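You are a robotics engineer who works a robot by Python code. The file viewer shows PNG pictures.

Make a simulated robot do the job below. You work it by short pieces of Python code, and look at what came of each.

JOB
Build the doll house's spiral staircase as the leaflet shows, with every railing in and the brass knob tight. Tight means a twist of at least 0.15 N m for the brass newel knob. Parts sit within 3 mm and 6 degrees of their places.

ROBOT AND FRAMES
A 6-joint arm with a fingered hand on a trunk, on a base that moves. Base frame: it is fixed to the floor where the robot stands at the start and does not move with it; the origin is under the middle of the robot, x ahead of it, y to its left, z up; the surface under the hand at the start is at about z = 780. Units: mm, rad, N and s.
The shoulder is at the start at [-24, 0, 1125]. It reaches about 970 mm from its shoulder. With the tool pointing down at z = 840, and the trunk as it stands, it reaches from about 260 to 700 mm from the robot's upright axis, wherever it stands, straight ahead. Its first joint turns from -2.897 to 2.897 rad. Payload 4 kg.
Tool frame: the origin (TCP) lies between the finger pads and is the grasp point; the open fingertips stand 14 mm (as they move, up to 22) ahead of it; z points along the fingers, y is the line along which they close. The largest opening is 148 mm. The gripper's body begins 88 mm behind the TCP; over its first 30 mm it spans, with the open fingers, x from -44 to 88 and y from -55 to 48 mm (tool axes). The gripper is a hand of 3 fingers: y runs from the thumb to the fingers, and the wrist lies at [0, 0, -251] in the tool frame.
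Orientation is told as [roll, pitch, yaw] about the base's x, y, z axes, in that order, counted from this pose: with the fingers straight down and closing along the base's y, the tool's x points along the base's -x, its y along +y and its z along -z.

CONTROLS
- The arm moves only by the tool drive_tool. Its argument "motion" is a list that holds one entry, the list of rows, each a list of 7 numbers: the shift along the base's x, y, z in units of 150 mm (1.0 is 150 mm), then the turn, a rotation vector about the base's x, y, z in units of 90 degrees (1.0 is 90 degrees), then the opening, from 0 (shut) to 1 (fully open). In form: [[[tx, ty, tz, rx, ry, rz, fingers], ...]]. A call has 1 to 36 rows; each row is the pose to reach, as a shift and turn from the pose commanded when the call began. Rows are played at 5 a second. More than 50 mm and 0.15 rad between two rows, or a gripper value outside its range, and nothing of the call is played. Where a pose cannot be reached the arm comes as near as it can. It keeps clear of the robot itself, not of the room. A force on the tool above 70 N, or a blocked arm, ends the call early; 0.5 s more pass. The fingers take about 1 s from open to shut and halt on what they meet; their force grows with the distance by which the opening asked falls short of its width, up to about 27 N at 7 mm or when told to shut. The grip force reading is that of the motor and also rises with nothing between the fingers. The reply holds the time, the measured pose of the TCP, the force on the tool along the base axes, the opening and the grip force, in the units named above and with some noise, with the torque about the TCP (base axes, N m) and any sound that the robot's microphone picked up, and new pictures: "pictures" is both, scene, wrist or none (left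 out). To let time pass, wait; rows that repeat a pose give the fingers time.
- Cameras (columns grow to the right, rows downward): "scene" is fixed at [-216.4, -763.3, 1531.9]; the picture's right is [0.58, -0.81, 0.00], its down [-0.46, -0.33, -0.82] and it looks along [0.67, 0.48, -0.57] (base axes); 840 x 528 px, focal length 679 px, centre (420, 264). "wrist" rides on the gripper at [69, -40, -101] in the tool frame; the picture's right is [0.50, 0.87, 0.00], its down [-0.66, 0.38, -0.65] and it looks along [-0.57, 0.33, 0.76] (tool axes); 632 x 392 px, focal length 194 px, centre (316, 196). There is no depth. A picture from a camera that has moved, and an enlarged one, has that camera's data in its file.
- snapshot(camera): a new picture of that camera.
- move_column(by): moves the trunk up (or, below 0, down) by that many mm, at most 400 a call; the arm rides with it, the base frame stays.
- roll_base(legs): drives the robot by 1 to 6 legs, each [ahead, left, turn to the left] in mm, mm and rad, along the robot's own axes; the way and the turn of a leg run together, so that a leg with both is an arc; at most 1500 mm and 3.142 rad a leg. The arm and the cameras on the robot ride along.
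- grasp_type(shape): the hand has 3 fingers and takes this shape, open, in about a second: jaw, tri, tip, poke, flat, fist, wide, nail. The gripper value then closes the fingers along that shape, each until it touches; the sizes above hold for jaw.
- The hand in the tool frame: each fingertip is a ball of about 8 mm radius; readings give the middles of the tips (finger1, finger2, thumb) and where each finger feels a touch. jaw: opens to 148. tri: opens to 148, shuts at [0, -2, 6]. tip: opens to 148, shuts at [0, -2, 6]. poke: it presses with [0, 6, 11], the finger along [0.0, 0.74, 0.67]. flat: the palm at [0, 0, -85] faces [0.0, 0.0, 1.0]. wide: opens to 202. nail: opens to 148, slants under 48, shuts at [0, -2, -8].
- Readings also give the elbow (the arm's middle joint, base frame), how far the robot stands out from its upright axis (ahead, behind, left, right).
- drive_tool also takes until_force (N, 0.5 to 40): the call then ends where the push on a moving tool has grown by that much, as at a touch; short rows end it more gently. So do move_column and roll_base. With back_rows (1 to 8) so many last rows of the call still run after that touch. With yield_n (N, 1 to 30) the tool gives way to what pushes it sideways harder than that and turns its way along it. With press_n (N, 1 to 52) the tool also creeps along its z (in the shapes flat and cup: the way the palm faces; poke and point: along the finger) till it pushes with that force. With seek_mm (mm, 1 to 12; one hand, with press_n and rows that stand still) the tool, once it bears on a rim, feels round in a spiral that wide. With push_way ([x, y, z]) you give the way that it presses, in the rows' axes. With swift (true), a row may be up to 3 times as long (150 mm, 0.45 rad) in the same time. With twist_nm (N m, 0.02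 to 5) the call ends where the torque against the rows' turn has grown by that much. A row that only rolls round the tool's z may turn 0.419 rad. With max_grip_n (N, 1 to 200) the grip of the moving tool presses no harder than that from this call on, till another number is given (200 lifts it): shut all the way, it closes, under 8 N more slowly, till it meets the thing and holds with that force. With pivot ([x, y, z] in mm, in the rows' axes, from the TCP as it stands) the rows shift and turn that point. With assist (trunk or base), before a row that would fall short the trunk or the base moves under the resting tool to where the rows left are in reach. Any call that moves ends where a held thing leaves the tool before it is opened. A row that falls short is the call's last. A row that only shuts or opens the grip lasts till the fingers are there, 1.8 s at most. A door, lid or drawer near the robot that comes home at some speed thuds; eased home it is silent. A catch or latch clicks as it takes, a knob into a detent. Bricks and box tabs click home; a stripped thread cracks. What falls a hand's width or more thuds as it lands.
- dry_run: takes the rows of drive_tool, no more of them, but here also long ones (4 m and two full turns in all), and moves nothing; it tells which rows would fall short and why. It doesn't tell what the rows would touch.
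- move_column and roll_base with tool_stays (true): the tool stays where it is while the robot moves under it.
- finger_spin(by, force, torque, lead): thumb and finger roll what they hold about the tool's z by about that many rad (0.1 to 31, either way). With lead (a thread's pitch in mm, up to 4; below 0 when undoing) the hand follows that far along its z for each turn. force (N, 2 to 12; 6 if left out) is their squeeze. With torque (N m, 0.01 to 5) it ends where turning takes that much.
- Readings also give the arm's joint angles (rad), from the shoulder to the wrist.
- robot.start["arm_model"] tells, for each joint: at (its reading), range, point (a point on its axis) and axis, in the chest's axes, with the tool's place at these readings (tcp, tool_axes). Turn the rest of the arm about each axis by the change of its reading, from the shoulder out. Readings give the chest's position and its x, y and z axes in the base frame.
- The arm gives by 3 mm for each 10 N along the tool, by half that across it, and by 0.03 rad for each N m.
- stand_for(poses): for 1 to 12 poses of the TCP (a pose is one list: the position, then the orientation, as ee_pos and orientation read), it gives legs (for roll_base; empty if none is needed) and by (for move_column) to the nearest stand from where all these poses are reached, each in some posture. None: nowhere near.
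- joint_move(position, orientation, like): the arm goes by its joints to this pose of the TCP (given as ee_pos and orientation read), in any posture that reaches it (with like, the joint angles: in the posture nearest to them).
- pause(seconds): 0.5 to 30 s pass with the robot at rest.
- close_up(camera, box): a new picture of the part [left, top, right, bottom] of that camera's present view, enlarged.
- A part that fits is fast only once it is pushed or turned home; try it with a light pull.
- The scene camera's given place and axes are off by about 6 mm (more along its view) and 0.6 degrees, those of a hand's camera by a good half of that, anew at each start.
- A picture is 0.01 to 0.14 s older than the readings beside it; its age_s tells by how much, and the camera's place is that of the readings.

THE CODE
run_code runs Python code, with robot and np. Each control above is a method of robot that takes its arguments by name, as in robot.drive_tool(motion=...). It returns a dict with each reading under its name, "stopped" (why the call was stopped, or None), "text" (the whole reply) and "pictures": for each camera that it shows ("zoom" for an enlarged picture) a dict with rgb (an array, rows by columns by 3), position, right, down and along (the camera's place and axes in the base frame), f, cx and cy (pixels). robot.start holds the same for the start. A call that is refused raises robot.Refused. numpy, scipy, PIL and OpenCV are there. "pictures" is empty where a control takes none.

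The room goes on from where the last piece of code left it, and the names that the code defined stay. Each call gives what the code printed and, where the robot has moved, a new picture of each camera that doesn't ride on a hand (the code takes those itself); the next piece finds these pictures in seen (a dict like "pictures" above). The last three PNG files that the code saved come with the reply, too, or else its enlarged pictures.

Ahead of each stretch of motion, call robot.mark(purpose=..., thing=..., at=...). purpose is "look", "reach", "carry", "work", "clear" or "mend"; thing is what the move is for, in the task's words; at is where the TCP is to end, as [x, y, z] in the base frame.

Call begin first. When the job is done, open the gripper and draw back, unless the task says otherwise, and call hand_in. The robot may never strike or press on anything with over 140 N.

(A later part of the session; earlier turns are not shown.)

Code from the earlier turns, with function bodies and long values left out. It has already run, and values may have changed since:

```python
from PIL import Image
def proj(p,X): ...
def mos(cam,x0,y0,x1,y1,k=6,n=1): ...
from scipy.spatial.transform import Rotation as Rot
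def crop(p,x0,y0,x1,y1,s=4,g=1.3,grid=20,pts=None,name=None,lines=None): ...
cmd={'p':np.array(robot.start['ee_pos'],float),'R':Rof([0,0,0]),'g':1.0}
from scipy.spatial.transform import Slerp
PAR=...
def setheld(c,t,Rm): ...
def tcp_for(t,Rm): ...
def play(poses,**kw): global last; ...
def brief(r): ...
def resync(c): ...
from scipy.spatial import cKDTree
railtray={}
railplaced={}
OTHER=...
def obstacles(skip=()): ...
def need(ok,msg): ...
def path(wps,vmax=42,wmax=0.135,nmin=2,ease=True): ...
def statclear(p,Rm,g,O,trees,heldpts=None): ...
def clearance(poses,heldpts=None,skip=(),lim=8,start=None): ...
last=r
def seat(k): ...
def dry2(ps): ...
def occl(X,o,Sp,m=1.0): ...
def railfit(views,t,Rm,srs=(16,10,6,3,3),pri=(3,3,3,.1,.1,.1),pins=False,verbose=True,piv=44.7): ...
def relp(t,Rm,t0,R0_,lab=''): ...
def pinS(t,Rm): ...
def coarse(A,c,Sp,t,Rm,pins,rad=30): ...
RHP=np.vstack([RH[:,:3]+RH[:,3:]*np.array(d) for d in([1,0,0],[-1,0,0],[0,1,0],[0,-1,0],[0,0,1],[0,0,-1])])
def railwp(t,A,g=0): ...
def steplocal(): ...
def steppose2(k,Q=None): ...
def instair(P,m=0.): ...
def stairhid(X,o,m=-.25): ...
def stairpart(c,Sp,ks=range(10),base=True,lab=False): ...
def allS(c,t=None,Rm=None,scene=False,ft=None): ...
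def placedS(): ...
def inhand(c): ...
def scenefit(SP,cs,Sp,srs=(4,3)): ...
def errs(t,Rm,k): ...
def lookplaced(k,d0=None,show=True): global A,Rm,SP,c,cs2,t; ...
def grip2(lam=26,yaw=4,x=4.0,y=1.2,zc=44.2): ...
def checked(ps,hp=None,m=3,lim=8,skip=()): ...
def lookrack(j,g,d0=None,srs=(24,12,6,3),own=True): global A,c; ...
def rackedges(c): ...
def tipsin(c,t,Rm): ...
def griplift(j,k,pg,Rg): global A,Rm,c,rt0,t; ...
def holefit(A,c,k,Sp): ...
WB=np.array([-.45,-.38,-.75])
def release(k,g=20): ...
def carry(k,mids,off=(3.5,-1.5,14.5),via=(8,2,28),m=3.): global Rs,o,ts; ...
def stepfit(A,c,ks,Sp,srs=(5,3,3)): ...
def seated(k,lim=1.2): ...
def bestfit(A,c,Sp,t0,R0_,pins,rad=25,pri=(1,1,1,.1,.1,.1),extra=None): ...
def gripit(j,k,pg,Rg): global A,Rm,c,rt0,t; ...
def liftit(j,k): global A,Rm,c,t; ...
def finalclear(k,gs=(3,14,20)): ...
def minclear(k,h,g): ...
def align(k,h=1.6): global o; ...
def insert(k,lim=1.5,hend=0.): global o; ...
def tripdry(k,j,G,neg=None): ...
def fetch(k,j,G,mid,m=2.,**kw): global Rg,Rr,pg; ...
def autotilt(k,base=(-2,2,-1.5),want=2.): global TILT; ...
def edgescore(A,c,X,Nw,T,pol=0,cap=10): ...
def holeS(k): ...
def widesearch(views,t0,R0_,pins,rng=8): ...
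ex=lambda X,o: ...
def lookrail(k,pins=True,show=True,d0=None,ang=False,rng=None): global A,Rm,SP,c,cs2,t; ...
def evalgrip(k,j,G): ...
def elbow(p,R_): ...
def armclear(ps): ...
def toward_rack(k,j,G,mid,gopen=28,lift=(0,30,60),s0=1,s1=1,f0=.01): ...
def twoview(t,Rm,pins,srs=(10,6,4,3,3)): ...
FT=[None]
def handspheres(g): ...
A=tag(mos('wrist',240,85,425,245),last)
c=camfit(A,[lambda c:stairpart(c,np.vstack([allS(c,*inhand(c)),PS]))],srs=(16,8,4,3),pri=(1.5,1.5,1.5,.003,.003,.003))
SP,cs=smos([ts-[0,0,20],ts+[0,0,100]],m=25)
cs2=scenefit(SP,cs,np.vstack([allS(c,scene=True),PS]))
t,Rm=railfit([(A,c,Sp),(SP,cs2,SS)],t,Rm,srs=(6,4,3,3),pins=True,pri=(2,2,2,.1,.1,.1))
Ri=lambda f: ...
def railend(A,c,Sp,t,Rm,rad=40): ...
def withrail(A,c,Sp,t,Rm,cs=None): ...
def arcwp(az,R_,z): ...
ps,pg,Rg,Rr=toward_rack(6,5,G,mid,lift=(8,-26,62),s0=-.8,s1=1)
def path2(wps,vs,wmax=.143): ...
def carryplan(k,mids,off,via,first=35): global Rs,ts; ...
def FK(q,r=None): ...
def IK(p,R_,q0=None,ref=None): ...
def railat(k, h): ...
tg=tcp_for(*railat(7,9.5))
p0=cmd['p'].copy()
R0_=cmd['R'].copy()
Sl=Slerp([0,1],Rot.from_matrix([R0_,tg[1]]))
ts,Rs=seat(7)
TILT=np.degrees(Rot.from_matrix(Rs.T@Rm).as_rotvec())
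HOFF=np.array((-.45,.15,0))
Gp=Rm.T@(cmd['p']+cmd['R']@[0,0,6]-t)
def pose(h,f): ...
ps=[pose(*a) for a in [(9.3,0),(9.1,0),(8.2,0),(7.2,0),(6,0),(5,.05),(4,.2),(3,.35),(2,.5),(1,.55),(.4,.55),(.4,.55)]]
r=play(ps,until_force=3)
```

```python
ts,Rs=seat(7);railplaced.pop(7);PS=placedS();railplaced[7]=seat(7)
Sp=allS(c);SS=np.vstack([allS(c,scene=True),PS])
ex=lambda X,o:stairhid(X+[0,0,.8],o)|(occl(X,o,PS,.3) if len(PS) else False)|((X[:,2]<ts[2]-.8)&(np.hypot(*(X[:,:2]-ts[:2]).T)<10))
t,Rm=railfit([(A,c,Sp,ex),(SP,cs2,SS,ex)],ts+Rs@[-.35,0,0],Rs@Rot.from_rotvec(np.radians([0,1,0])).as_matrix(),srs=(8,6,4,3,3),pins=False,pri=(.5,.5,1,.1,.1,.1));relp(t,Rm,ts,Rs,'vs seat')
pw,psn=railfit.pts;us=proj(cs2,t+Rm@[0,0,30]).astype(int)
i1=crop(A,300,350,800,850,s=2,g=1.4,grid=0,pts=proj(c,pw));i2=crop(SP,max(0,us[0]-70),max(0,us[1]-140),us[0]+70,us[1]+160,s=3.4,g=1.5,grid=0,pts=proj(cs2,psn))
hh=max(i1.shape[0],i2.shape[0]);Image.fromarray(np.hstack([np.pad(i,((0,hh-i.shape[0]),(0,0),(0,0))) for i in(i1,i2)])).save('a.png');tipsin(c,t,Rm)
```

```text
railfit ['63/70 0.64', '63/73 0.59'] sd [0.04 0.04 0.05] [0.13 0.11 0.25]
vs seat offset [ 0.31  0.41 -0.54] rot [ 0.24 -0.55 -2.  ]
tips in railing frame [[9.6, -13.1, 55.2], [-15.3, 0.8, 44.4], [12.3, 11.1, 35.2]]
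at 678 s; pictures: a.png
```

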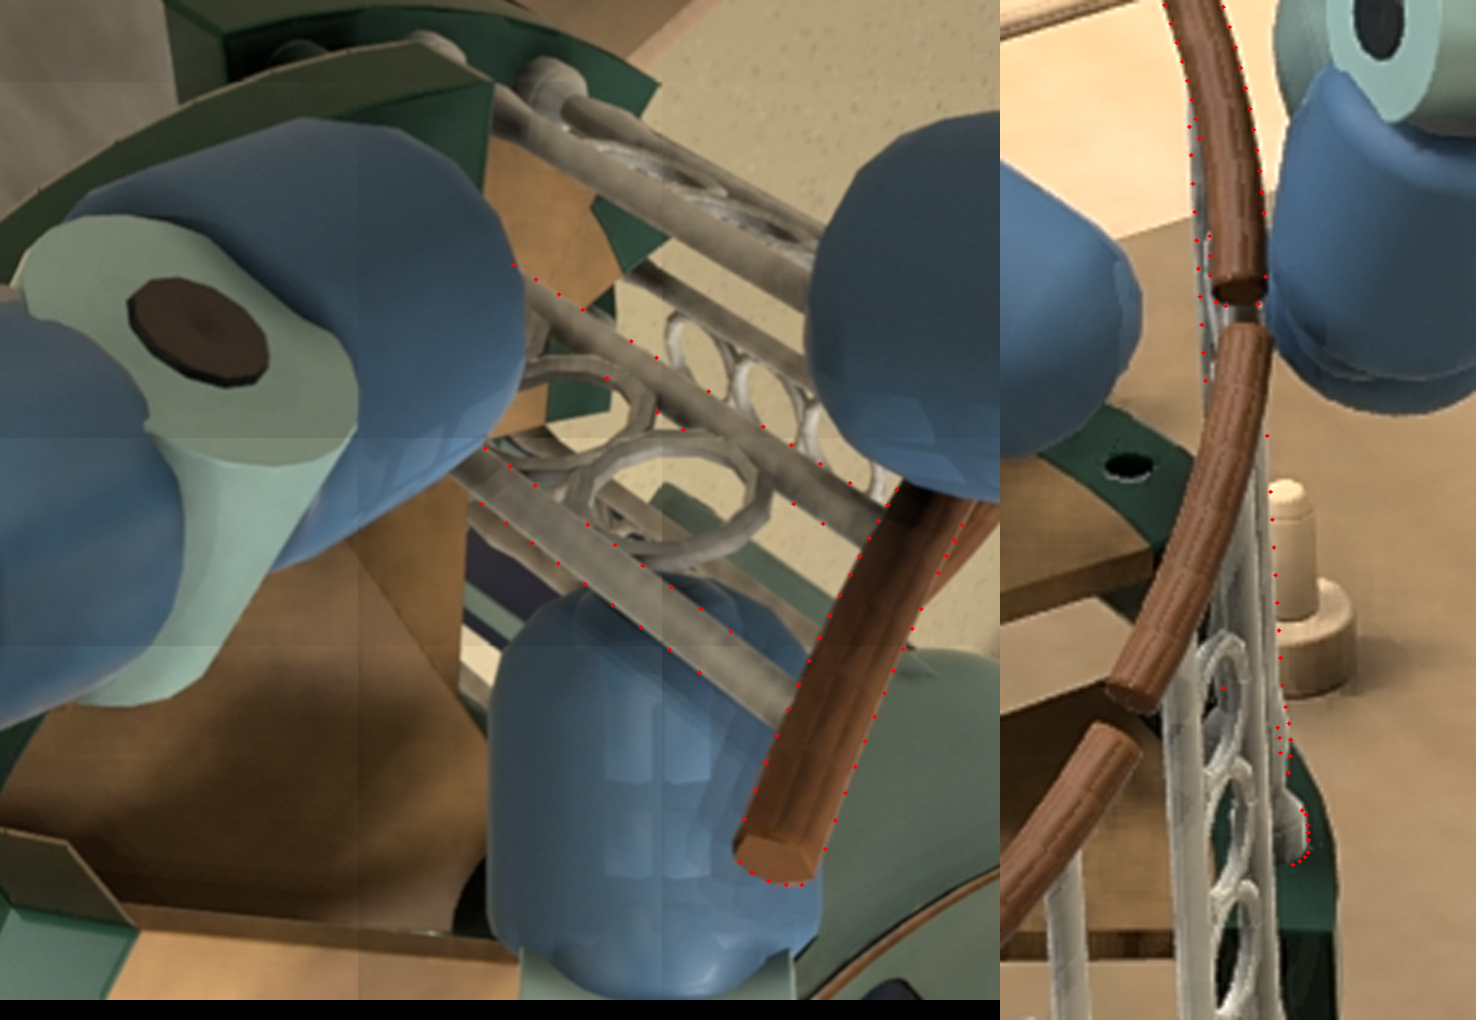

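```python
seated(7)
print({j:v[0].round(1) for j,v in railtray.items()}, cmd['p'], seat(8)[0],seat(9)[0],PAR['base'])
G=grip2(33,0.5,3.3,.3,44.2)
resync(c)
for j in (4,8):
    ps,pg_,Rg_,Rr_=toward_rack(7,j,G,[([462,-232,1068],.25),([420,-285,1020],.65)],f0=.03)
    print(j,pg_.round(1),len(ps),clearance(ps,None,lim=8),armclear(ps))
    print(np.array([IK(*q[:2]) for q in ps[:8]]).round(2))
```

```text
{4: array([ 387.4, -262.2,  803.5]), 8: array([ 444.7, -285.1,  803.5])} [ 475.46051101 -166.94976998 1000.52298276] [ 483.15462258 -141.73484068  969.27878624] [ 479.99760927 -112.75768934  987.11873203] [ 427.18811252 -133.35508895  808.42638102  -22.63921229  151.0902956 ]
dx 2.0
4 [ 383.  -264.3  852.7] 33 {('rail7', 'tip'): (4.2, 0), ('rail8', 'tip'): (0.3, 0), ('rtray4', 'tip'): (4.9, 32)} (np.float64(153.0), 11)
[[ 0.09  0.66  0.    1.35 -0.51  1.43  3.  ]
 [ 0.08  0.66  0.    1.32 -0.5   1.47  2.99]
 [ 0.07  0.65  0.    1.28 -0.5   1.51  2.98]
 [ 0.04  0.61  0.    1.28 -0.52  1.52  2.91]
 [ 0.03  0.55  0.    1.37 -0.57  1.43  2.83]
 [ 0.04  0.48  0.    1.48 -0.62  1.32  2.73]
 [ 0.07  0.42  0.    1.59 -0.68  1.19  2.64]
 [ 0.12  0.35  0.    1.7  -0.73  1.06  2.53]]
dx 2.0
8 [ 440.3 -287.2  852.7] 33 {('rail7', 'tip'): (4.2, 0), ('rail8', 'tip'): (0.3, 0), ('rtray8', 'tip'): (4.9, 32)} (np.float64(153.4), 11)
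[[ 0.09  0.66  0.    1.35 -0.51  1.43  3.  ]
 [ 0.08  0.66  0.    1.32 -0.5   1.47  2.99]
 [ 0.07  0.65  0.    1.28 -0.5   1.51  2.98]
 [ 0.04  0.61  0.    1.28 -0.52  1.52  2.91]
 [ 0.03  0.55  0.    1.37 -0.57  1.43  2.83]
 [ 0.04  0.48  0.    1.48 -0.62  1.32  2.73]
 [ 0.07  0.42  0.    1.59 -0.68  1.19  2.64]
 [ 0.12  0.35  0.    1.7  -0.73  1.06  2.53]]
at 678 s; pictures: none, as the robot has not moved
```

```python
O=obstacles();tr={n:cKDTree(v[0]) for n,v in O.items()};Rs=seat(7)[1]
print({n:round(v,1) for n,v in statclear(cmd['p'],cmd['R'],20/148,O,tr).items() if v<8},cmd['g']*148)
for d,g in [((1,0,0),21),((1.6,1,2),22),((2,2,4),23),((2,3,7),24),((1.6,5,10),23),((2.5,5,10),25),((2.5,10,20),26),((2,17,33),25)]:
    print(d,g,{n:round(v,1) for n,v in statclear(cmd['p']+Rs@d,cmd['R'],g/148,O,tr).items() if v<8})
```

```text
{('rail7', 'tip'): 0.7, ('rail8', 'tip'): -1.2} 20.0
(1, 0, 0) 21 {('rail7', 'tip'): 1.8, ('rail8', 'tip'): 0.0}
(1.6, 1, 2) 22 {('rail7', 'tip'): 3.4, ('rail8', 'tip'): 0.9}
(2, 2, 4) 23 {('rail7', 'tip'): 5.1, ('rail8', 'tip'): 1.8}
(2, 3, 7) 24 {('rail7', 'tip'): 7.2, ('rail8', 'tip'): 2.9}
(1.6, 5, 10) 23 {('rail8', 'tip'): 2.7}
(2.5, 5, 10) 25 {('rail8', 'tip'): 4.3}
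(2.5, 10, 20) 26 {('rail8', 'tip'): 5.9}
(2, 17, 33) 25 {('rail8', 'tip'): 7.2}
at 678 s; pictures: none, as the robot has not moved
```

```python
G=grip2(33,0.5,3.3,.3,44.2)
mid=[([462,-232,1068],.25),([420,-285,1020],.65)]
ps,pg_,Rg_,Rr_=toward_rack(7,4,G,mid,f0=.03)
Q=[];q=np.array(last['joint angles'])
for p_ in ps: q=IK(*p_[:2],q0=q);Q.append(q)
print(np.array(Q)[::3].round(2))
fetch(8,4,G,mid=mid,f0=.03,m=0)
```

```text
dx 2.0
[[ 0.09  0.66  0.    1.35 -0.51  1.43  3.  ]
 [ 0.04  0.61  0.    1.28 -0.52  1.52  2.91]
 [ 0.07  0.42  0.    1.59 -0.68  1.19  2.64]
 [ 0.21  0.24  0.    1.88 -0.81  0.8   2.32]
 [ 0.36  0.14  0.    2.06 -0.83  0.41  1.9 ]
 [ 0.56  0.14  0.    2.14  0.45  0.15  0.16]
 [ 0.74  0.22  0.    2.11  1.17  0.45 -1.04]
 [ 0.85  0.33  0.    2.02  1.08  0.73 -1.41]
 [ 0.89  0.47  0.    1.89  0.91  0.95 -1.69]
 [ 0.87  0.64  0.    1.73  0.73  1.09 -1.93]
 [ 0.83  0.77  0.    1.69  0.73  1.03 -2.04]]
dx 2.0
33 rows {('rail7', 'tip'): (4.2, 0), ('rail8', 'tip'): (0.3, 0), ('rtray4', 'tip'): (4.9, 32)}
t=685.3 ee_pos=[383.1, -265.1, 853.2] force=[0.7, 0.4, 0.6] mean force=[-0.33, -0.08, 0.03] torque=[-0.03, -0.01, 0.01] grip_width=26.8 gripper_force=0.1
camfit 175/195 rms 0.56 d [0.47 0.57 0.06] [ 0.    0.03 -0.24] sd [0.13 0.04 0.09]
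rel. to grip pose [-0.62 -0.01  0.52] [ 0.44  0.32 -0.01]
at 685 s; pictures: scene, a.png
```

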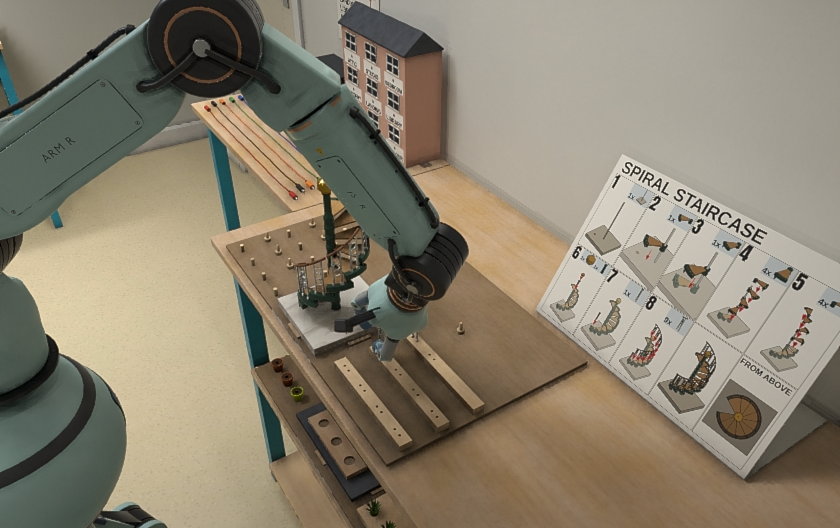

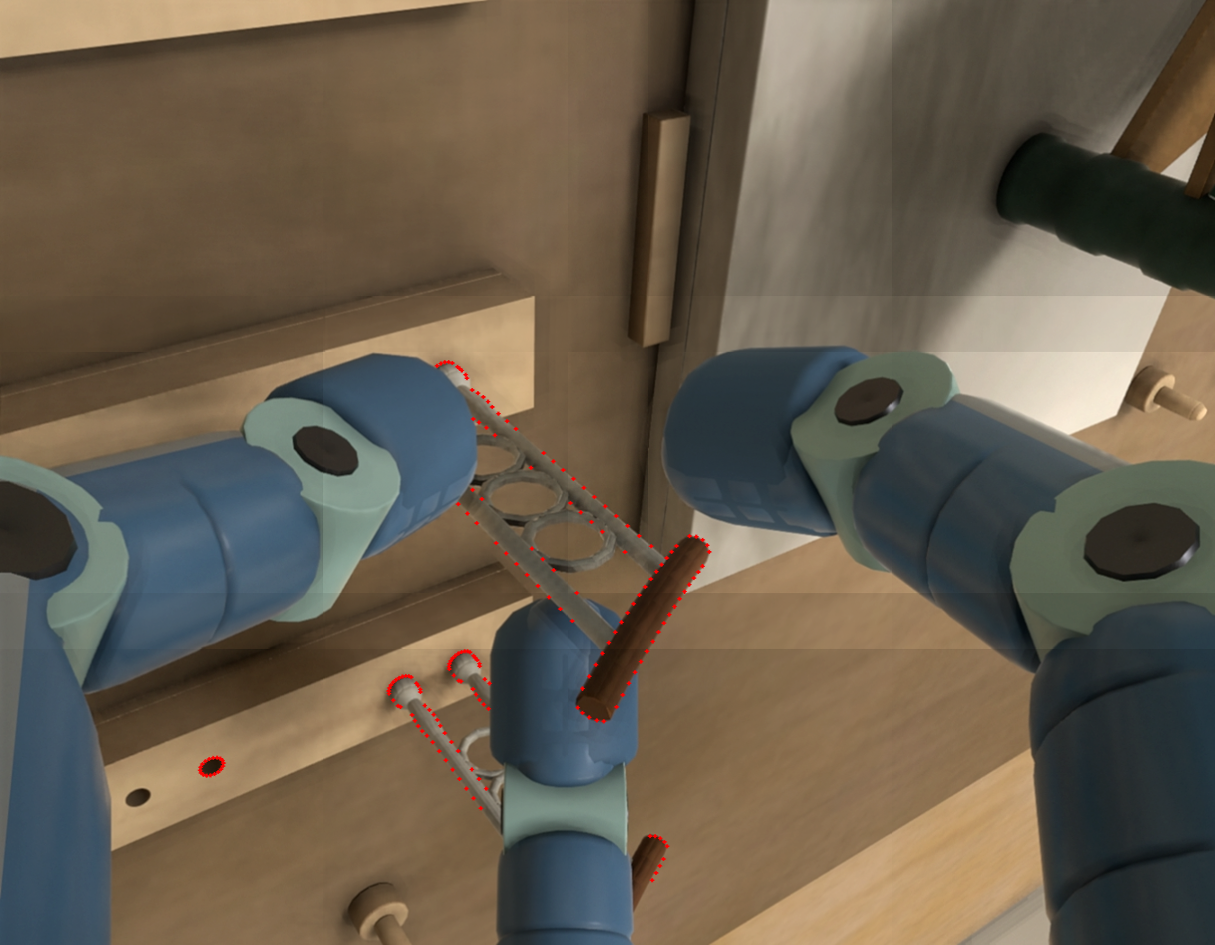

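```python
gripit(4,8,pg,Rg);liftit(4,8);finalclear(8)
```

```text
t=687.5 ee_pos=[383.0, -265.0, 853.3] force=[-1.3, -0.1, -0.9] mean force=[0.06, 0.15, -0.14] torque=[-0.02, 0.01, 0.01] grip_width=11.2 gripper_force=4.2 [[8.2, 3.9, 4.2], [-9.1, 4.9, 3.9], [0.3, -11.7, 3.5]] [[1.8, 6.7, 4.5], [-2.8, 2.0, 5.7], [-4.0, -5.8, 6.4]]
camfit 76/84 rms 0.55 d [-0.13  0.53  0.59] [-0.19  0.06 -0.2 ] sd [0.1  0.1  0.22]
rel. to grip pose [0.06 0.19 1.16] [ 0.23 -0.07 -0.01]
coarse [4. 5.] [ 3. -2.]
railfit ['60/65 0.59'] sd [0.34 0.25 0.36] [0.11 0.21 0.39]
in rack offset [0.06 0.03 0.98] rot [-0.35  0.77 -3.46]
tips in railing frame [[8.1, -4.6, 50.0], [-7.7, 1.1, 45.9], [8.1, 10.6, 41.3]]
t=689.5 ee_pos=[383.9, -264.6, 877.3] force=[0.5, -0.8, -0.2] torque=[0.01, 0.03, -0.03] grip_width=10.6 gripper_force=3.9 [[8.2, 3.9, 4.2], [-7.8, 5.2, 5.5], [0.3, -11.7, 3.5]] [[1.9, 7.5, 5.0], [-2.8, 2.4, 4.4], [-4.5, -6.0, 6.3]]
camfit 83/99 rms 0.42 d [-0.25  0.25  0.93] [0.35 0.21 0.04] sd [0.44 0.26 0.23]
coarse [-8.  2.] [ 5. -7.]
railfit ['81/94 0.67'] sd [0.25 0.21 0.27] [0.1  0.15 0.32]
slip offset [0.32 1.42 0.45] rot [ 1.3   0.78 -1.36]
 offset [ 0.07  0.7  25.75] rot [ 0.6   1.18 -4.64]
tips in railing frame [[7.2, -4.7, 49.8], [-7.5, -1.1, 44.5], [7.0, 10.2, 40.7]]
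3 {('rail8', 'tip'): 2.0, ('knob', 'finger'): 0.6}
14 {('rail8', 'tip'): 2.3, ('knob', 'finger'): -1.7}
20 {('rail8', 'tip'): 3.3, ('knob', 'finger'): -2.9}
hand in railing frame: tips centre [ 1.77  0.02 44.01] axis [-0.074  0.552  0.831]
at 690 s; pictures: scene, b.png, a.png
```

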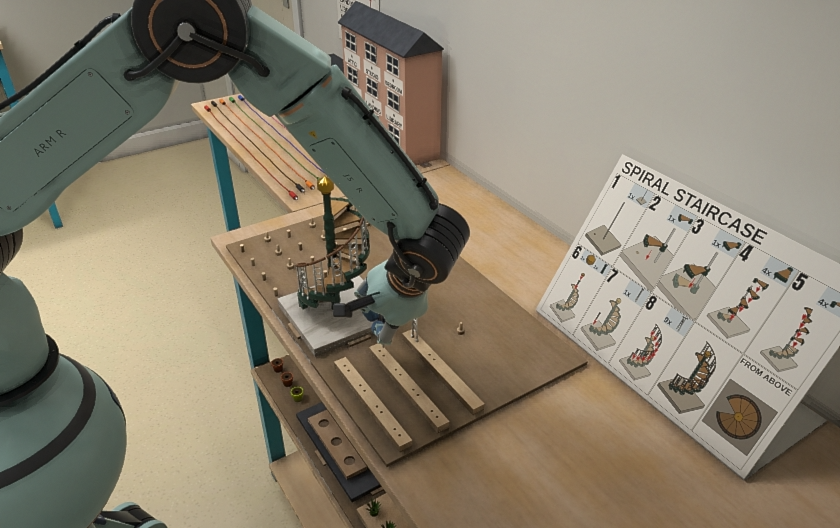

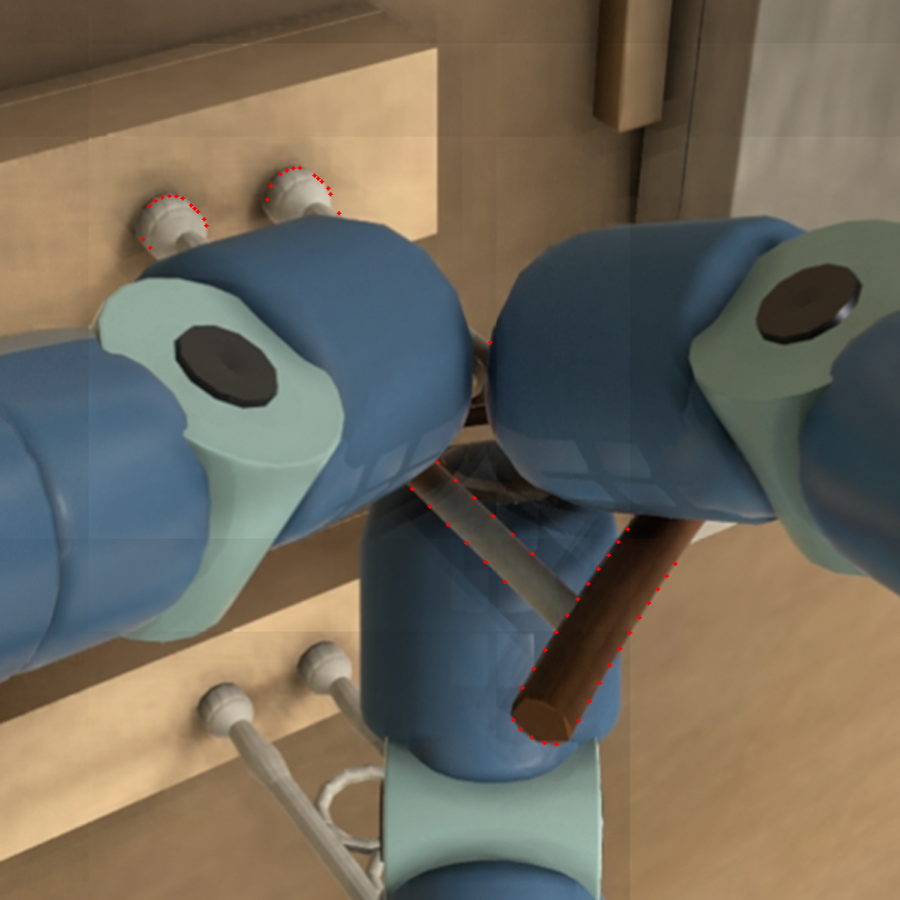

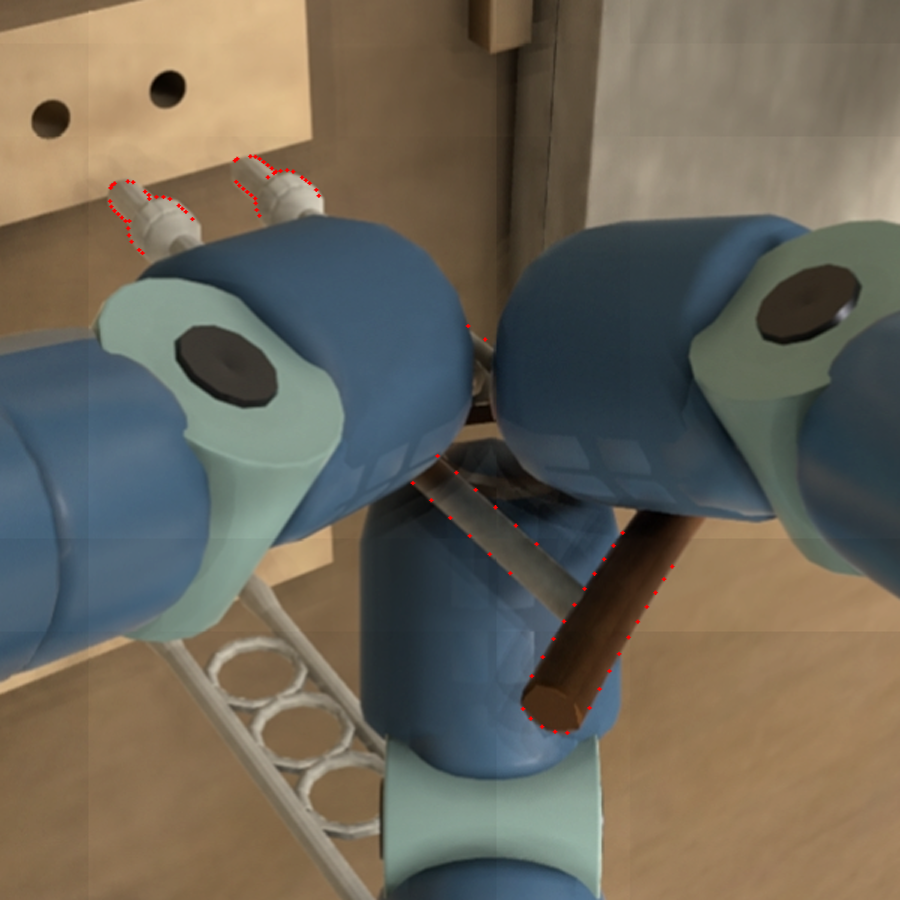

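```python
FT[0]=last['fingertips'];setheld(c,t+Rm@WB,Rm)
def joints(ps):
    Q=[];q=np.array(last['joint angles'])
    for p_ in ps: q=IK(*p_[:2],q0=q);Q.append(q)
    Q=np.array(Q);return Q
for up in (14,20):
    ps=carryplan(8,[([392,-302,915],.2,5),([455,-287,970],.5,up),([514,-215,1005],.82,5)],off=(7,-2,19),via=(12,0,22))
    print(len(ps),clearance(ps,RHP,lim=12),armclear(ps));Q=joints(ps);print('min j5',Q[:,5].min().round(2),'max step',np.abs(np.diff(Q,axis=0)).max(0).round(2),Q[-1].round(2))
for T in [(0,0,0),(0,2,0),(0,2.5,-2),(-2,2,-1.5),(2,2,-1.5),(0,4,-2)]:
    TILT=np.array(T,float);O=obstacles();tr={n:cKDTree(v[0]) for n,v in O.items()}
    print(T,[{n[0]:round(v,1) for n,v in statclear(*tcp_for(*railat(8,h)),g/148,O,tr).items() if v<6} for h,g in((10,6),(1,6),(1,18))])
```

```text
24 {('step10', 'held'): (6.5, 23), ('rail8', 'tip'): (6.9, 23), ('rail8', 'held'): (8.8, 23), ('step9', 'held'): (11.3, 23), ('knob', 'finger'): (10.7, 23)} (np.float64(156.0), 15)
min j5 0.47 max step [0.08 0.06 0.   0.05 0.22 0.13 0.38] [ 0.    0.4   0.    1.71 -0.71  1.04  2.57]
25 {('step10', 'held'): (6.5, 24), ('rail8', 'tip'): (6.9, 24), ('rail8', 'held'): (8.8, 24), ('step9', 'held'): (11.3, 24), ('knob', 'finger'): (10.7, 24)} (np.float64(158.3), 17)
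min j5 0.55 max step [0.08 0.06 0.   0.05 0.18 0.12 0.33] [ 0.    0.4   0.    1.71 -0.71  1.04  2.57]
(0, 0, 0) [{'rail8': 4.7, 'knob': 3.2}, {'rail8': 2.4, 'knob': 1.2}, {'rail8': 3.5, 'knob': -2.0}]
(0, 2, 0) [{'rail8': 5.5, 'knob': 5.7}, {'rail8': 3.7, 'knob': 3.2}, {'rail8': 5.3, 'knob': -0.3}]
(0, 2.5, -2) [{'rail8': 5.7}, {'rail8': 3.7, 'knob': 5.2}, {'rail8': 5.2, 'knob': 1.8}]
(-2, 2, -1.5) [{}, {'rail8': 4.7}, {'rail8': 5.7, 'knob': 3.2}]
(2, 2, -1.5) [{'rail8': 3.9, 'knob': 4.9}, {'rail8': 2.3, 'knob': 2.3}, {'rail8': 4.4, 'knob': -1.3}]
(0, 4, -2) [{'rail8': 5.4}, {'rail8': 4.8}, {'knob': 3.2}]
at 690 s; pictures: none, as the robot has not moved
```

```python
ps=carryplan(8,[([392,-302,915],.2,5),([455,-287,970],.5,17),([514,-215,1005],.82,5)],off=(7,-2,19),via=(12,0,22))
checked(ps,RHP,m=4)
r=play(ps+[ps[-1]]*2);print(brief(r),r['fingertips'],r.get('touch'),r['joint angles']);need(not r['stopped'],'stopped')
FT[0]=last['fingertips']
o=lookrail(8,ang=True,rng=8)
```

```text
25 rows {('step10', 'held'): (6.5, 24), ('rail8', 'tip'): (6.9, 24)}
t=695.0 ee_pos=[493.5, -140.5, 1037.3] force=[0.1, -0.4, 0.2] mean force=[-0.08, -0.45, 0.33] torque=[0.04, 0.02, 0.0] grip_width=10.7 gripper_force=3.9 [[8.2, 3.9, 4.2], [-7.6, 4.1, 3.8], [0.3, -11.7, 3.5]] [[1.8, 7.7, 4.3], [-2.9, 2.4, 4.9], [-4.3, -6.1, 6.1]] [0.003, 0.405, 0.0, 1.695, -0.698, 1.047, 2.557]
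camfit 165/212 rms 0.62 d [-2.05 -1.03 -1.31] [-0.22 -0.13 -0.04] sd [0.17 0.08 0.29]
stepfit 170 216 d [-1.99 -0.97 -1.35] angles {9: np.float64(353.82), 10: np.float64(384.06)} change [0.07 0.38]
scene shift [ 0.87 -0.36] 303 311
search [[48.5, -3.0, -0.4, 1.0], [47.6, -8.0, -7.0, 1.0], [47.0, -2.7, -0.7, 1.0]]
handrail shift [  1. -13.]
railfit ['81/95 0.73'] sd [0.26 0.2  0.31] [0.09 0.14 0.32]
wrist only: pin tips vs holes a,b [ 6.5  -5.15  9.75] [ 7.17 -5.19  9.02] rot [-3.22  0.36 -2.97]
holes vs model [-0.26  0.07  0.14] 35
railfit ['81/98 0.75', '101/120 0.61'] sd [0.04 0.04 0.05] [0.05 0.05 0.23]
both: pin tips vs holes a,b [ 6.51 -5.23  9.69] [ 7.21 -5.27  8.96] rot [-3.24  0.28 -3.14]
slip offset [ 0.63 -2.31  0.75] rot [-2.98  0.11 -3.1 ]
at 695 s; pictures: scene, a.png
```

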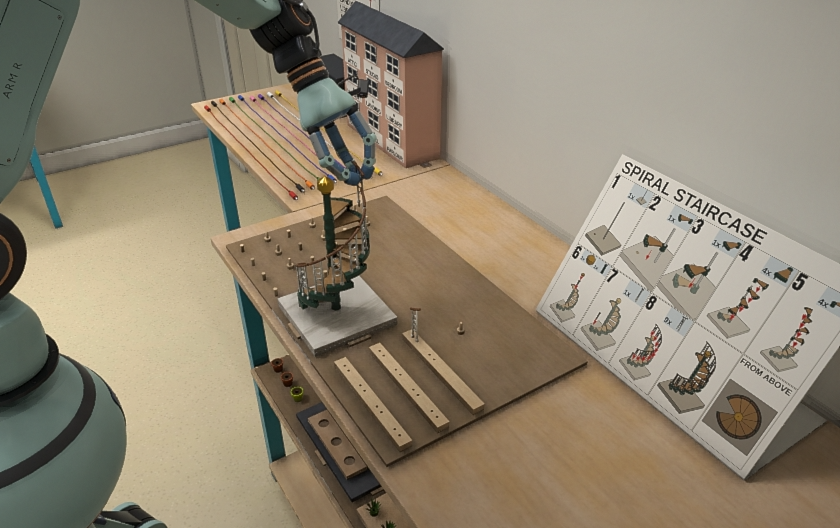

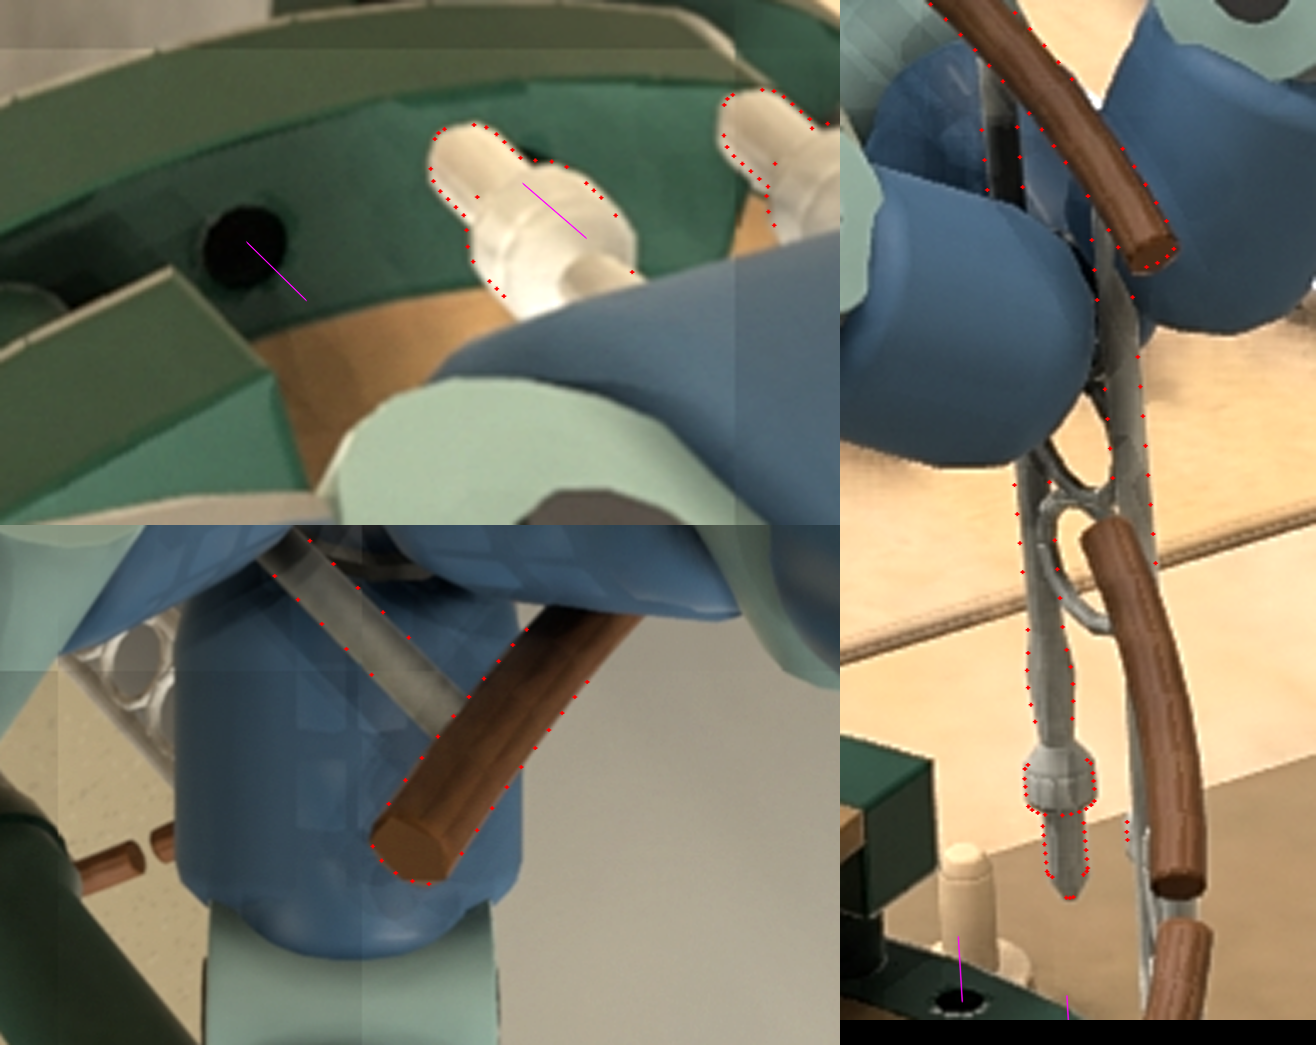

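```python
resync(c);setheld(c,t,Rm);O=obstacles();tr={n:cKDTree(v[0]) for n,v in O.items()}
for T in [(0,0,0),(-2,2,-1.5),(-2,2.5,-2),(-2,3,-2),(-2,4,-2),(-1.5,3.5,-2.3)]:
    TILT=np.array(T,float)
    print(T,[{n[0]:round(v,1) for n,v in statclear(*tcp_for(*railat(8,h)),g/148,O,tr).items() if v<6} for h,g in((10,6),(5,6),(1,6),(2,14),(2,17))])
print(OTHER['knob'])
kp=OTHER['knob'];Sp_,lab=handspheres(14/148);p_,R__=tcp_for(*railat(8,1));W_=Sp_[:,:3]@R__.T+p_
d=np.linalg.norm(W_[:,None]-kp[None],axis=2)-Sp_[:,3:4]-13;i,j=np.unravel_index(d.argmin(),d.shape);print(i,Sp_[i],W_[i],kp[j],d.min())
K=mos('scene',300,150,390,230);Image.fromarray(K['rgb']).save('a.png')
```

```text
(0, 0, 0) [{'rail8': 4.1, 'knob': -0.3}, {'rail8': 2.4, 'knob': -2.0}, {'rail8': 2.3, 'knob': -2.7}, {'pole': 5.3, 'rail8': 2.7, 'knob': -5.6}, {'pole': 4.7, 'rail8': 3.2, 'knob': 5.4}]
(-2, 2, -1.5) [{'knob': 5.1}, {'rail8': 4.9, 'knob': 3.4}, {'rail8': 4.6, 'knob': 2.5}, {'rail8': 5.0, 'knob': -0.3}, {'rail8': 5.4, 'knob': -0.9}]
(-2, 2.5, -2) [{}, {'rail8': 5.1, 'knob': 4.3}, {'rail8': 4.8, 'knob': 3.4}, {'rail8': 5.2, 'knob': 0.6}, {'rail8': 5.7, 'knob': -0.1}]
(-2, 3, -2) [{}, {'rail8': 5.4, 'knob': 4.9}, {'rail8': 5.1, 'knob': 3.9}, {'rail8': 5.6, 'knob': 1.1}, {'knob': 0.4}]
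(-2, 4, -2) [{}, {}, {'rail8': 5.8, 'knob': 5.0}, {'knob': 2.1}, {'knob': 1.5}]
(-1.5, 3.5, -2.3) [{}, {'rail8': 5.3, 'knob': 5.2}, {'rail8': 5.1, 'knob': 4.2}, {'rail8': 5.8, 'knob': 1.3}, {'knob': 0.6}]
[[ 427.39202835 -133.13718653 1042.        ]
 [ 427.39101559 -133.13338604 1048.        ]]
19 [-36.71538105  21.19763514 -37.125       12.375     ] [ 447.18564562 -116.03639685 1051.98930168] [ 427.39101559 -133.13338604 1048.        ] 1.0834380634578444
at 695 s; pictures: a.png
```

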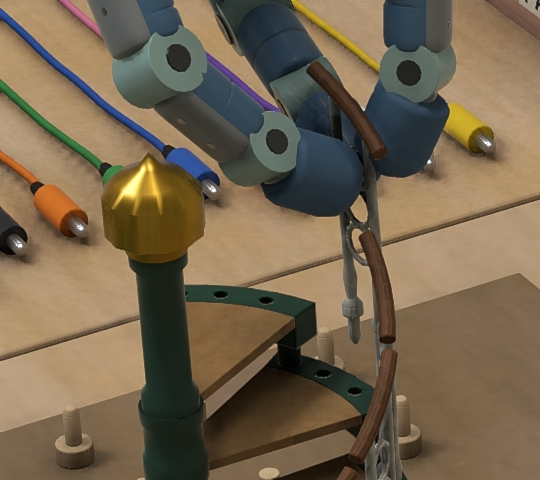

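```python
TILT=np.array((-2,3,-2.));HOFF=np.array((-.26,.05,0))
tg=tcp_for(*railat(8,10));need('every row' in dry2([tg]),'reach')
align(8);print(last['fingertips'])
```

```text
6 {('step10', 'held'): (4.7, 5), ('step9', 'held'): (4.3, 5)}
t=696.6 ee_pos=[487.0, -137.1, 1029.7] force=[0.1, -0.4, 0.8] torque=[-0.03, -0.04, 0.0] grip_width=10.6 gripper_force=3.9
camfit 224/262 rms 0.72 d [-0.16  0.3  -1.02] [-0.2  -0.07 -0.09] sd [0.09 0.07 0.14]
scene shift [ 0.88 -0.32] 284 292
search [[73.5, 0.7, 1.0, 0.0], [69.8, 1.0, 0.7, 0.0], [69.7, 0.7, 1.3, 0.0]]
handrail shift [0. 0.]
railfit ['72/84 0.72'] sd [0.28 0.25 0.35] [0.12 0.16 0.33]
wrist only: pin tips vs holes a,b [-2.1   1.22  1.71] [-1.4   1.2   1.56] rot [-0.55  3.4  -3.12]
holes vs model [-0.41 -0.01  0.15] 56
railfit ['66/81 0.79', '149/173 0.61'] sd [0.04 0.05 0.05] [0.06 0.05 0.23]
both: pin tips vs holes a,b [-2.35  1.18  1.29] [-1.71  1.16  1.2 ] rot [-0.28  3.35 -2.85]
slip offset [-0.9   0.67 -0.8 ] rot [ 1.4   0.4  -0.42]
[[8.2, 3.9, 4.2], [-7.6, 4.1, 3.8], [0.3, -11.7, 3.5]]
at 697 s; pictures: scene, a.png
```

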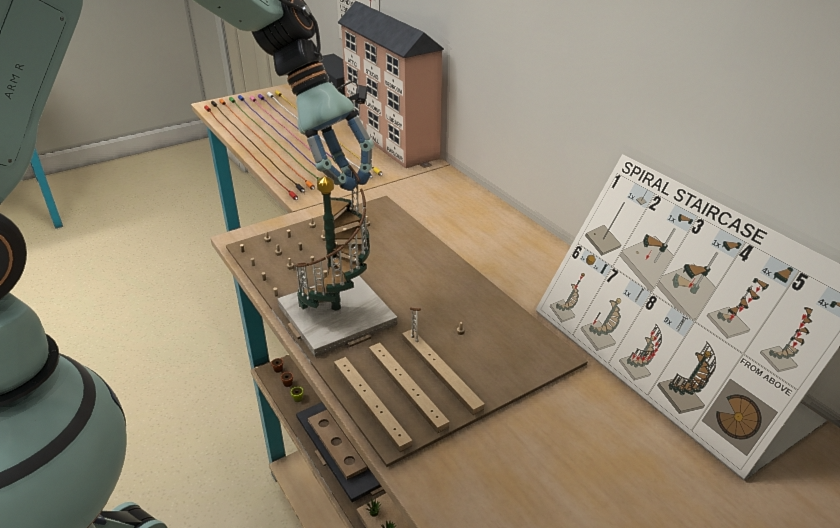

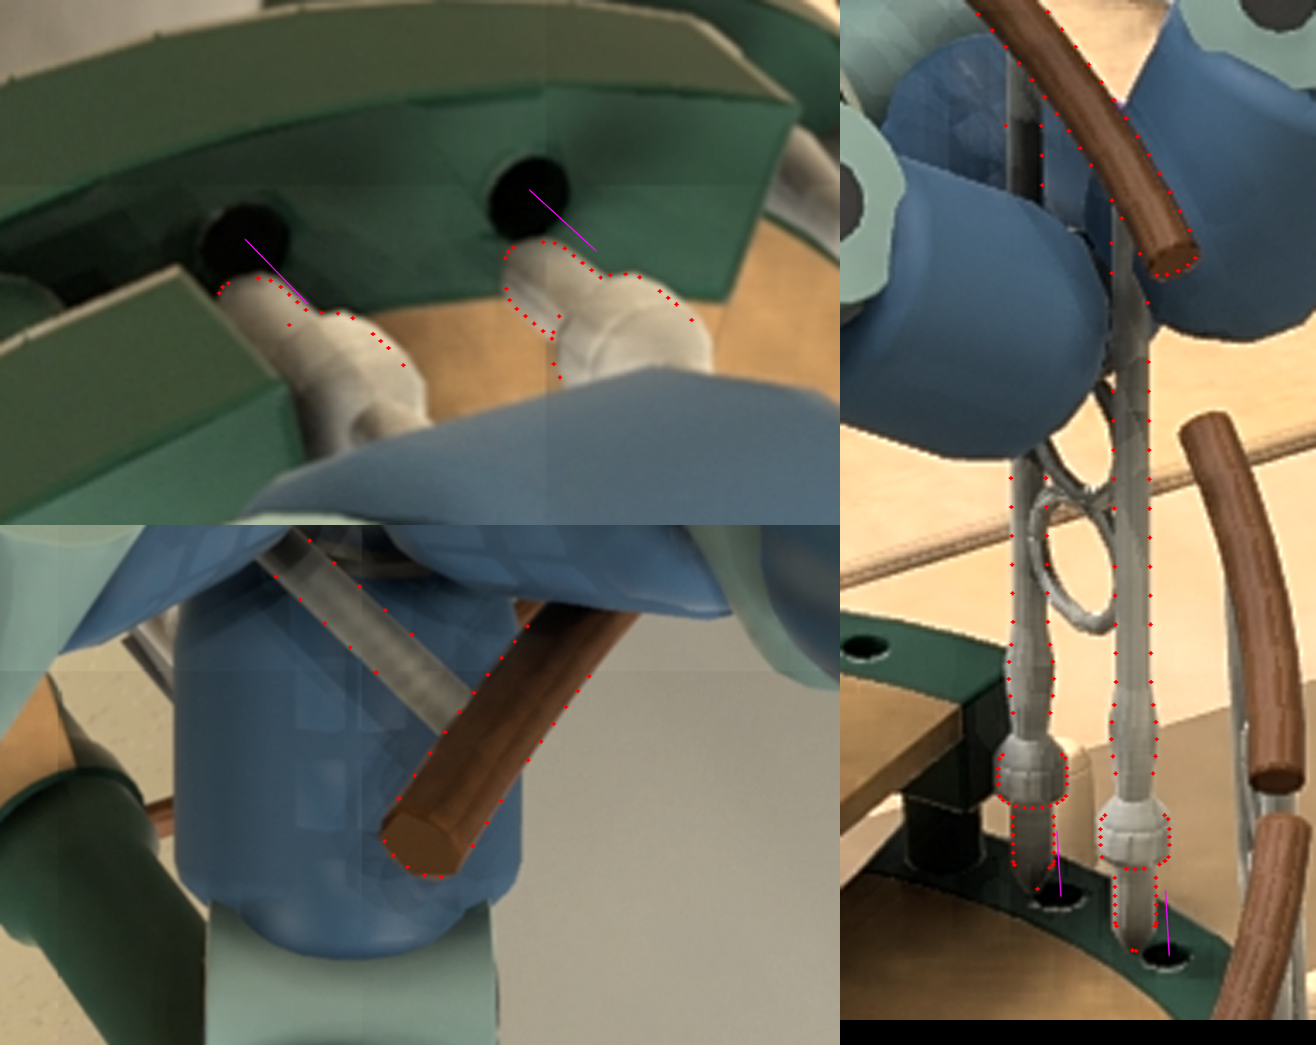

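```python
resync(c);setheld(c,t,Rm);O=obstacles();tr={n:cKDTree(v[0]) for n,v in O.items()};HOFF=np.array((-.35,0,0))
def cl2(k,h,g):
    d={}
    for n,v in statclear(*tcp_for(*railat(k,h)),g/148,O,tr).items():
        if v<6: d[n[0]]=min(d.get(n[0],9),round(v,1))
    return d
for T in [(-.3,3.3,-2.8),(-.3,3,-2.2),(-1.3,3,-2.2),(-2,2.5,-2)]:
    TILT=np.array(T,float)
    print(T,[cl2(8,h,g) for h,g in((10,6),(5,6),(1,6),(2,14),(2,17))])
```

```text
(-0.3, 3.3, -2.8) [{'rail8': 5.8}, {'rail8': 5.3, 'knob': 4.9}, {'rail8': 4.8, 'knob': 3.9}, {'rail8': 5.9, 'knob': 1.0}, {'knob': 0.4}]
(-0.3, 3, -2.2) [{'rail8': 5.8}, {'rail8': 5.2, 'knob': 4.2}, {'rail8': 4.8, 'knob': 3.2}, {'rail8': 5.8, 'knob': 0.3}, {'knob': -0.4}]
(-1.3, 3, -2.2) [{}, {'rail8': 5.9, 'knob': 5.1}, {'rail8': 5.4, 'knob': 4.2}, {'knob': 1.3}, {'knob': 0.7}]
(-2, 2.5, -2) [{}, {'knob': 5.1}, {'rail8': 5.6, 'knob': 4.2}, {'knob': 1.4}, {'knob': 0.8}]
at 697 s; pictures: none, as the robot has not moved
```

```python
TILT=np.array((-1,3,-2.4))
tg=tcp_for(*railat(8,9.4));ps=path([tg+(0,)],vmax=2)
r=play(ps+[ps[-1]]);print(len(ps),brief(r));o=lookrail(8,d0=c['d'])
e=max(np.hypot(q[0]+.4,q[1]) for q in o);print(e)
```

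```text
3 t=697.5 ee_pos=[490.2, -136.8, 1030.6] force=[-0.5, -0.8, -0.1] torque=[-0.01, -0.02, 0.02] grip_width=10.9 gripper_force=4.3
camfit 199/239 rms 0.69 d [-1.12  0.28 -1.63] [-0.05 -0.05 -0.11] sd [0.1  0.08 0.15]
scene shift [ 0.88 -0.34] 287 296
search [[80.9, -1.3, -1.3, 1.0], [79.4, -1.6, -1.0, 1.0], [74.1, -2.0, -0.7, 1.0]]
handrail shift [-7. -5.]
railfit ['79/94 0.73'] sd [0.25 0.22 0.31] [0.1  0.14 0.33]
wrist only: pin tips vs holes a,b [ 1.12 -0.23  2.58] [ 1.48 -0.26  1.94] rot [-2.82  2.64 -1.7 ]
holes vs model [-0.48  0.    0.12] 37
railfit ['80/96 0.74', '148/170 0.58'] sd [0.04 0.04 0.04] [0.05 0.05 0.21]
both: pin tips vs holes a,b [ 0.85 -0.53  2.01] [ 1.25 -0.55  1.41] rot [-2.64  2.4  -1.83]
slip offset [ 0.76 -1.3   0.14] rot [-1.65 -0.95  0.46]
1.7392527130926085
at 698 s; pictures: scene, a.png
```

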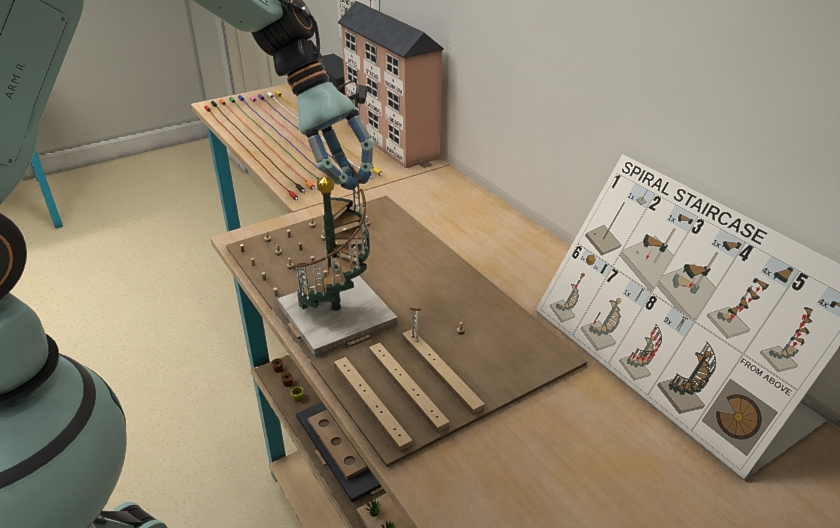

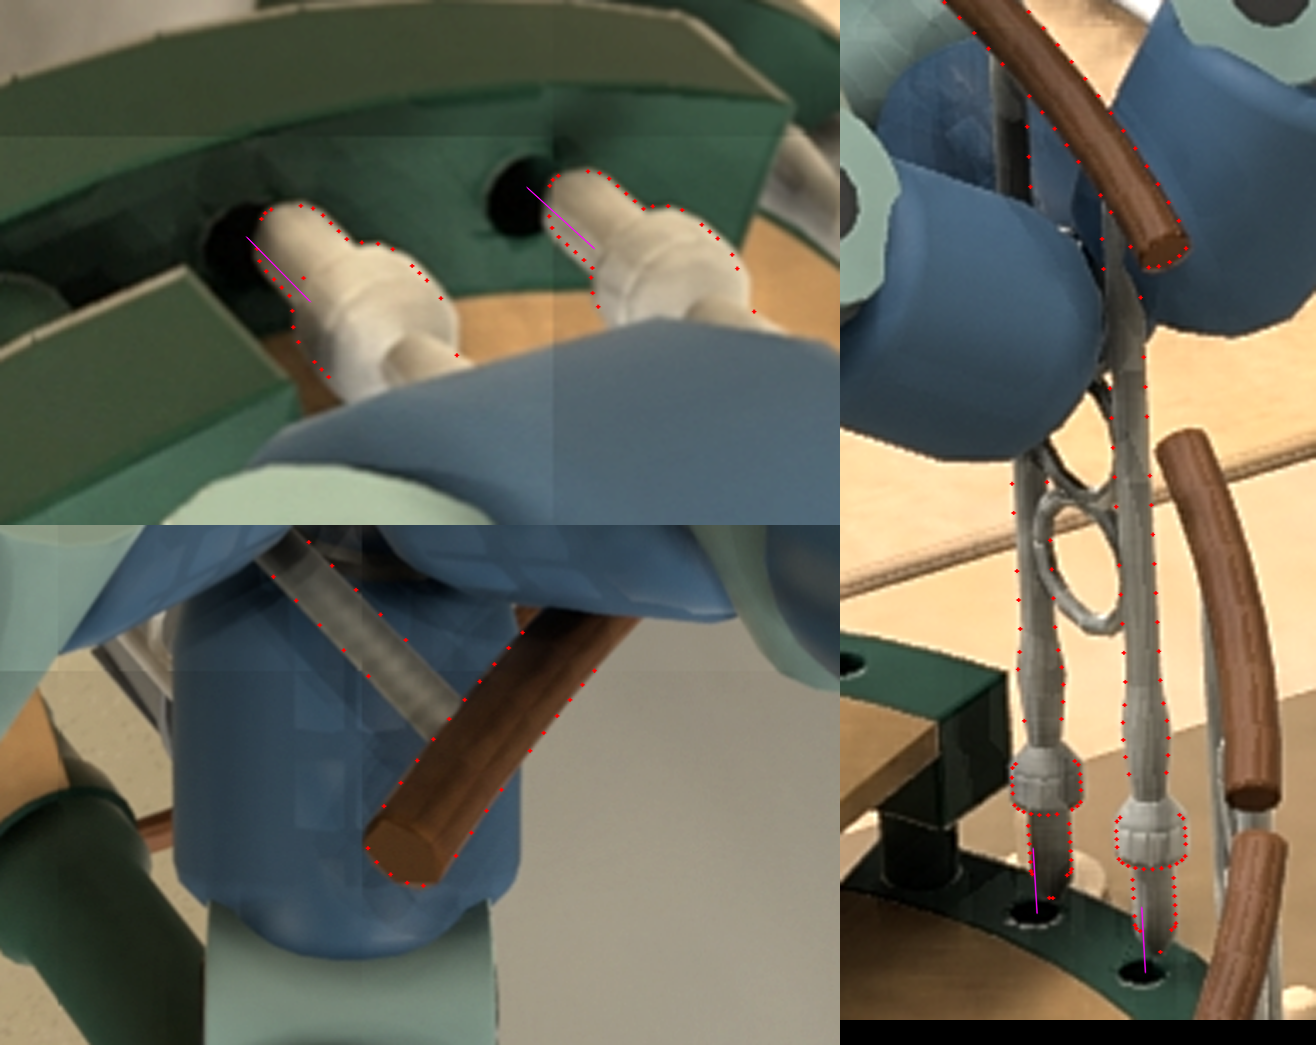

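```python
resync(c);setheld(c,t,Rm);ts,Rs=seat(8)
TILT=np.degrees(Rot.from_matrix(Rs.T@Rm).as_rotvec());HOFF=np.array((-.3,-.2,0))
Gp=Rm.T@(cmd['p']+cmd['R']@[0,0,6]-t)
def pose(k,h,T):
    ts,Rs=seat(k);Ru=Rs@Rot.from_rotvec(np.radians(T)).as_matrix();tu=ts+Rs@HOFF-[0,0,1.5]+Ru[:,2]*(h+1.5)
    return (tu+Ru@Gp-cmd['R']@[0,0,6],cmd['R'].copy(),0)
ps=[pose(8,h,TILT*[1-f,1-f*.3,1]) for h,f in [(9.7,0),(9.3,0),(8.4,0),(7.4,0),(6.2,0),(5,.05),(3.8,.15),(2.6,.3),(1.5,.4),(.5,.4),(.5,.4)]]
print(clearance(ps,None,lim=5),(ps[0][0]-cmd['p'])@Rs)
robot.mark(purpose='work',thing='ninth railing',at=[float(x) for x in ps[-1][0]])
r=play(ps,until_force=3);print(brief(r),r['joint angles'],r['fingertips'],r.get('touch'))
o=lookrail(8,pins=bool(r['stopped']),d0=c['d']);relp(t,Rm,ts,Rs,'vs seat')
```

```text
{('knob', 'finger'): (3.8, 10), ('rail8', 'tip'): (4.9, 8)} [-1.23005066  0.46281418 -0.41600571]
t=700.1 ee_pos=[487.3, -138.3, 1018.9] force=[-0.3, -1.1, -0.9] torque=[0.01, 0.02, -0.01] grip_width=10.7 gripper_force=4.5 [0.005, 0.429, 0.0, 1.703, -0.677, 1.035, 2.52] [[8.2, 3.9, 4.2], [-7.6, 4.1, 3.8], [0.3, -11.7, 3.5]] [[2.1, 8.1, 4.5], [-2.2, 2.9, 4.7], [-4.2, -5.8, 6.5]]
camfit 183/203 rms 0.72 d [-0.66  0.27 -0.06] [-0.05 -0.09  0.03] sd [0.1  0.07 0.15]
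scene shift [1.  0.1] 247 255
search [[59.8, 2.6, -0.7, 1.0], [58.1, 2.6, -1.0, 1.0], [57.2, 2.0, -0.7, 1.0]]
handrail shift [-5. -6.]
railfit ['68/76 0.54'] sd [0.25 0.23 0.3 ] [0.11 0.16 0.31]
wrist only: pin tips vs holes a,b [-0.5  -0.26 -7.81] [-0.42 -0.26 -7.91] rot [-0.41  2.33 -0.36]
railfit ['69/75 0.56', '109/136 0.71'] sd [0.04 0.05 0.05] [0.05 0.06 0.23]
both: pin tips vs holes a,b [-0.62 -0.43 -8.19] [-0.59 -0.43 -8.25] rot [-0.27  2.17 -0.12]
slip offset [0.38 1.64 0.31] rot [ 2.34 -0.19  1.61]
vs seat offset [-0.29 -0.39  0.18] rot [-0.27  2.17 -0.12]
at 700 s; pictures: scene, a.png
```

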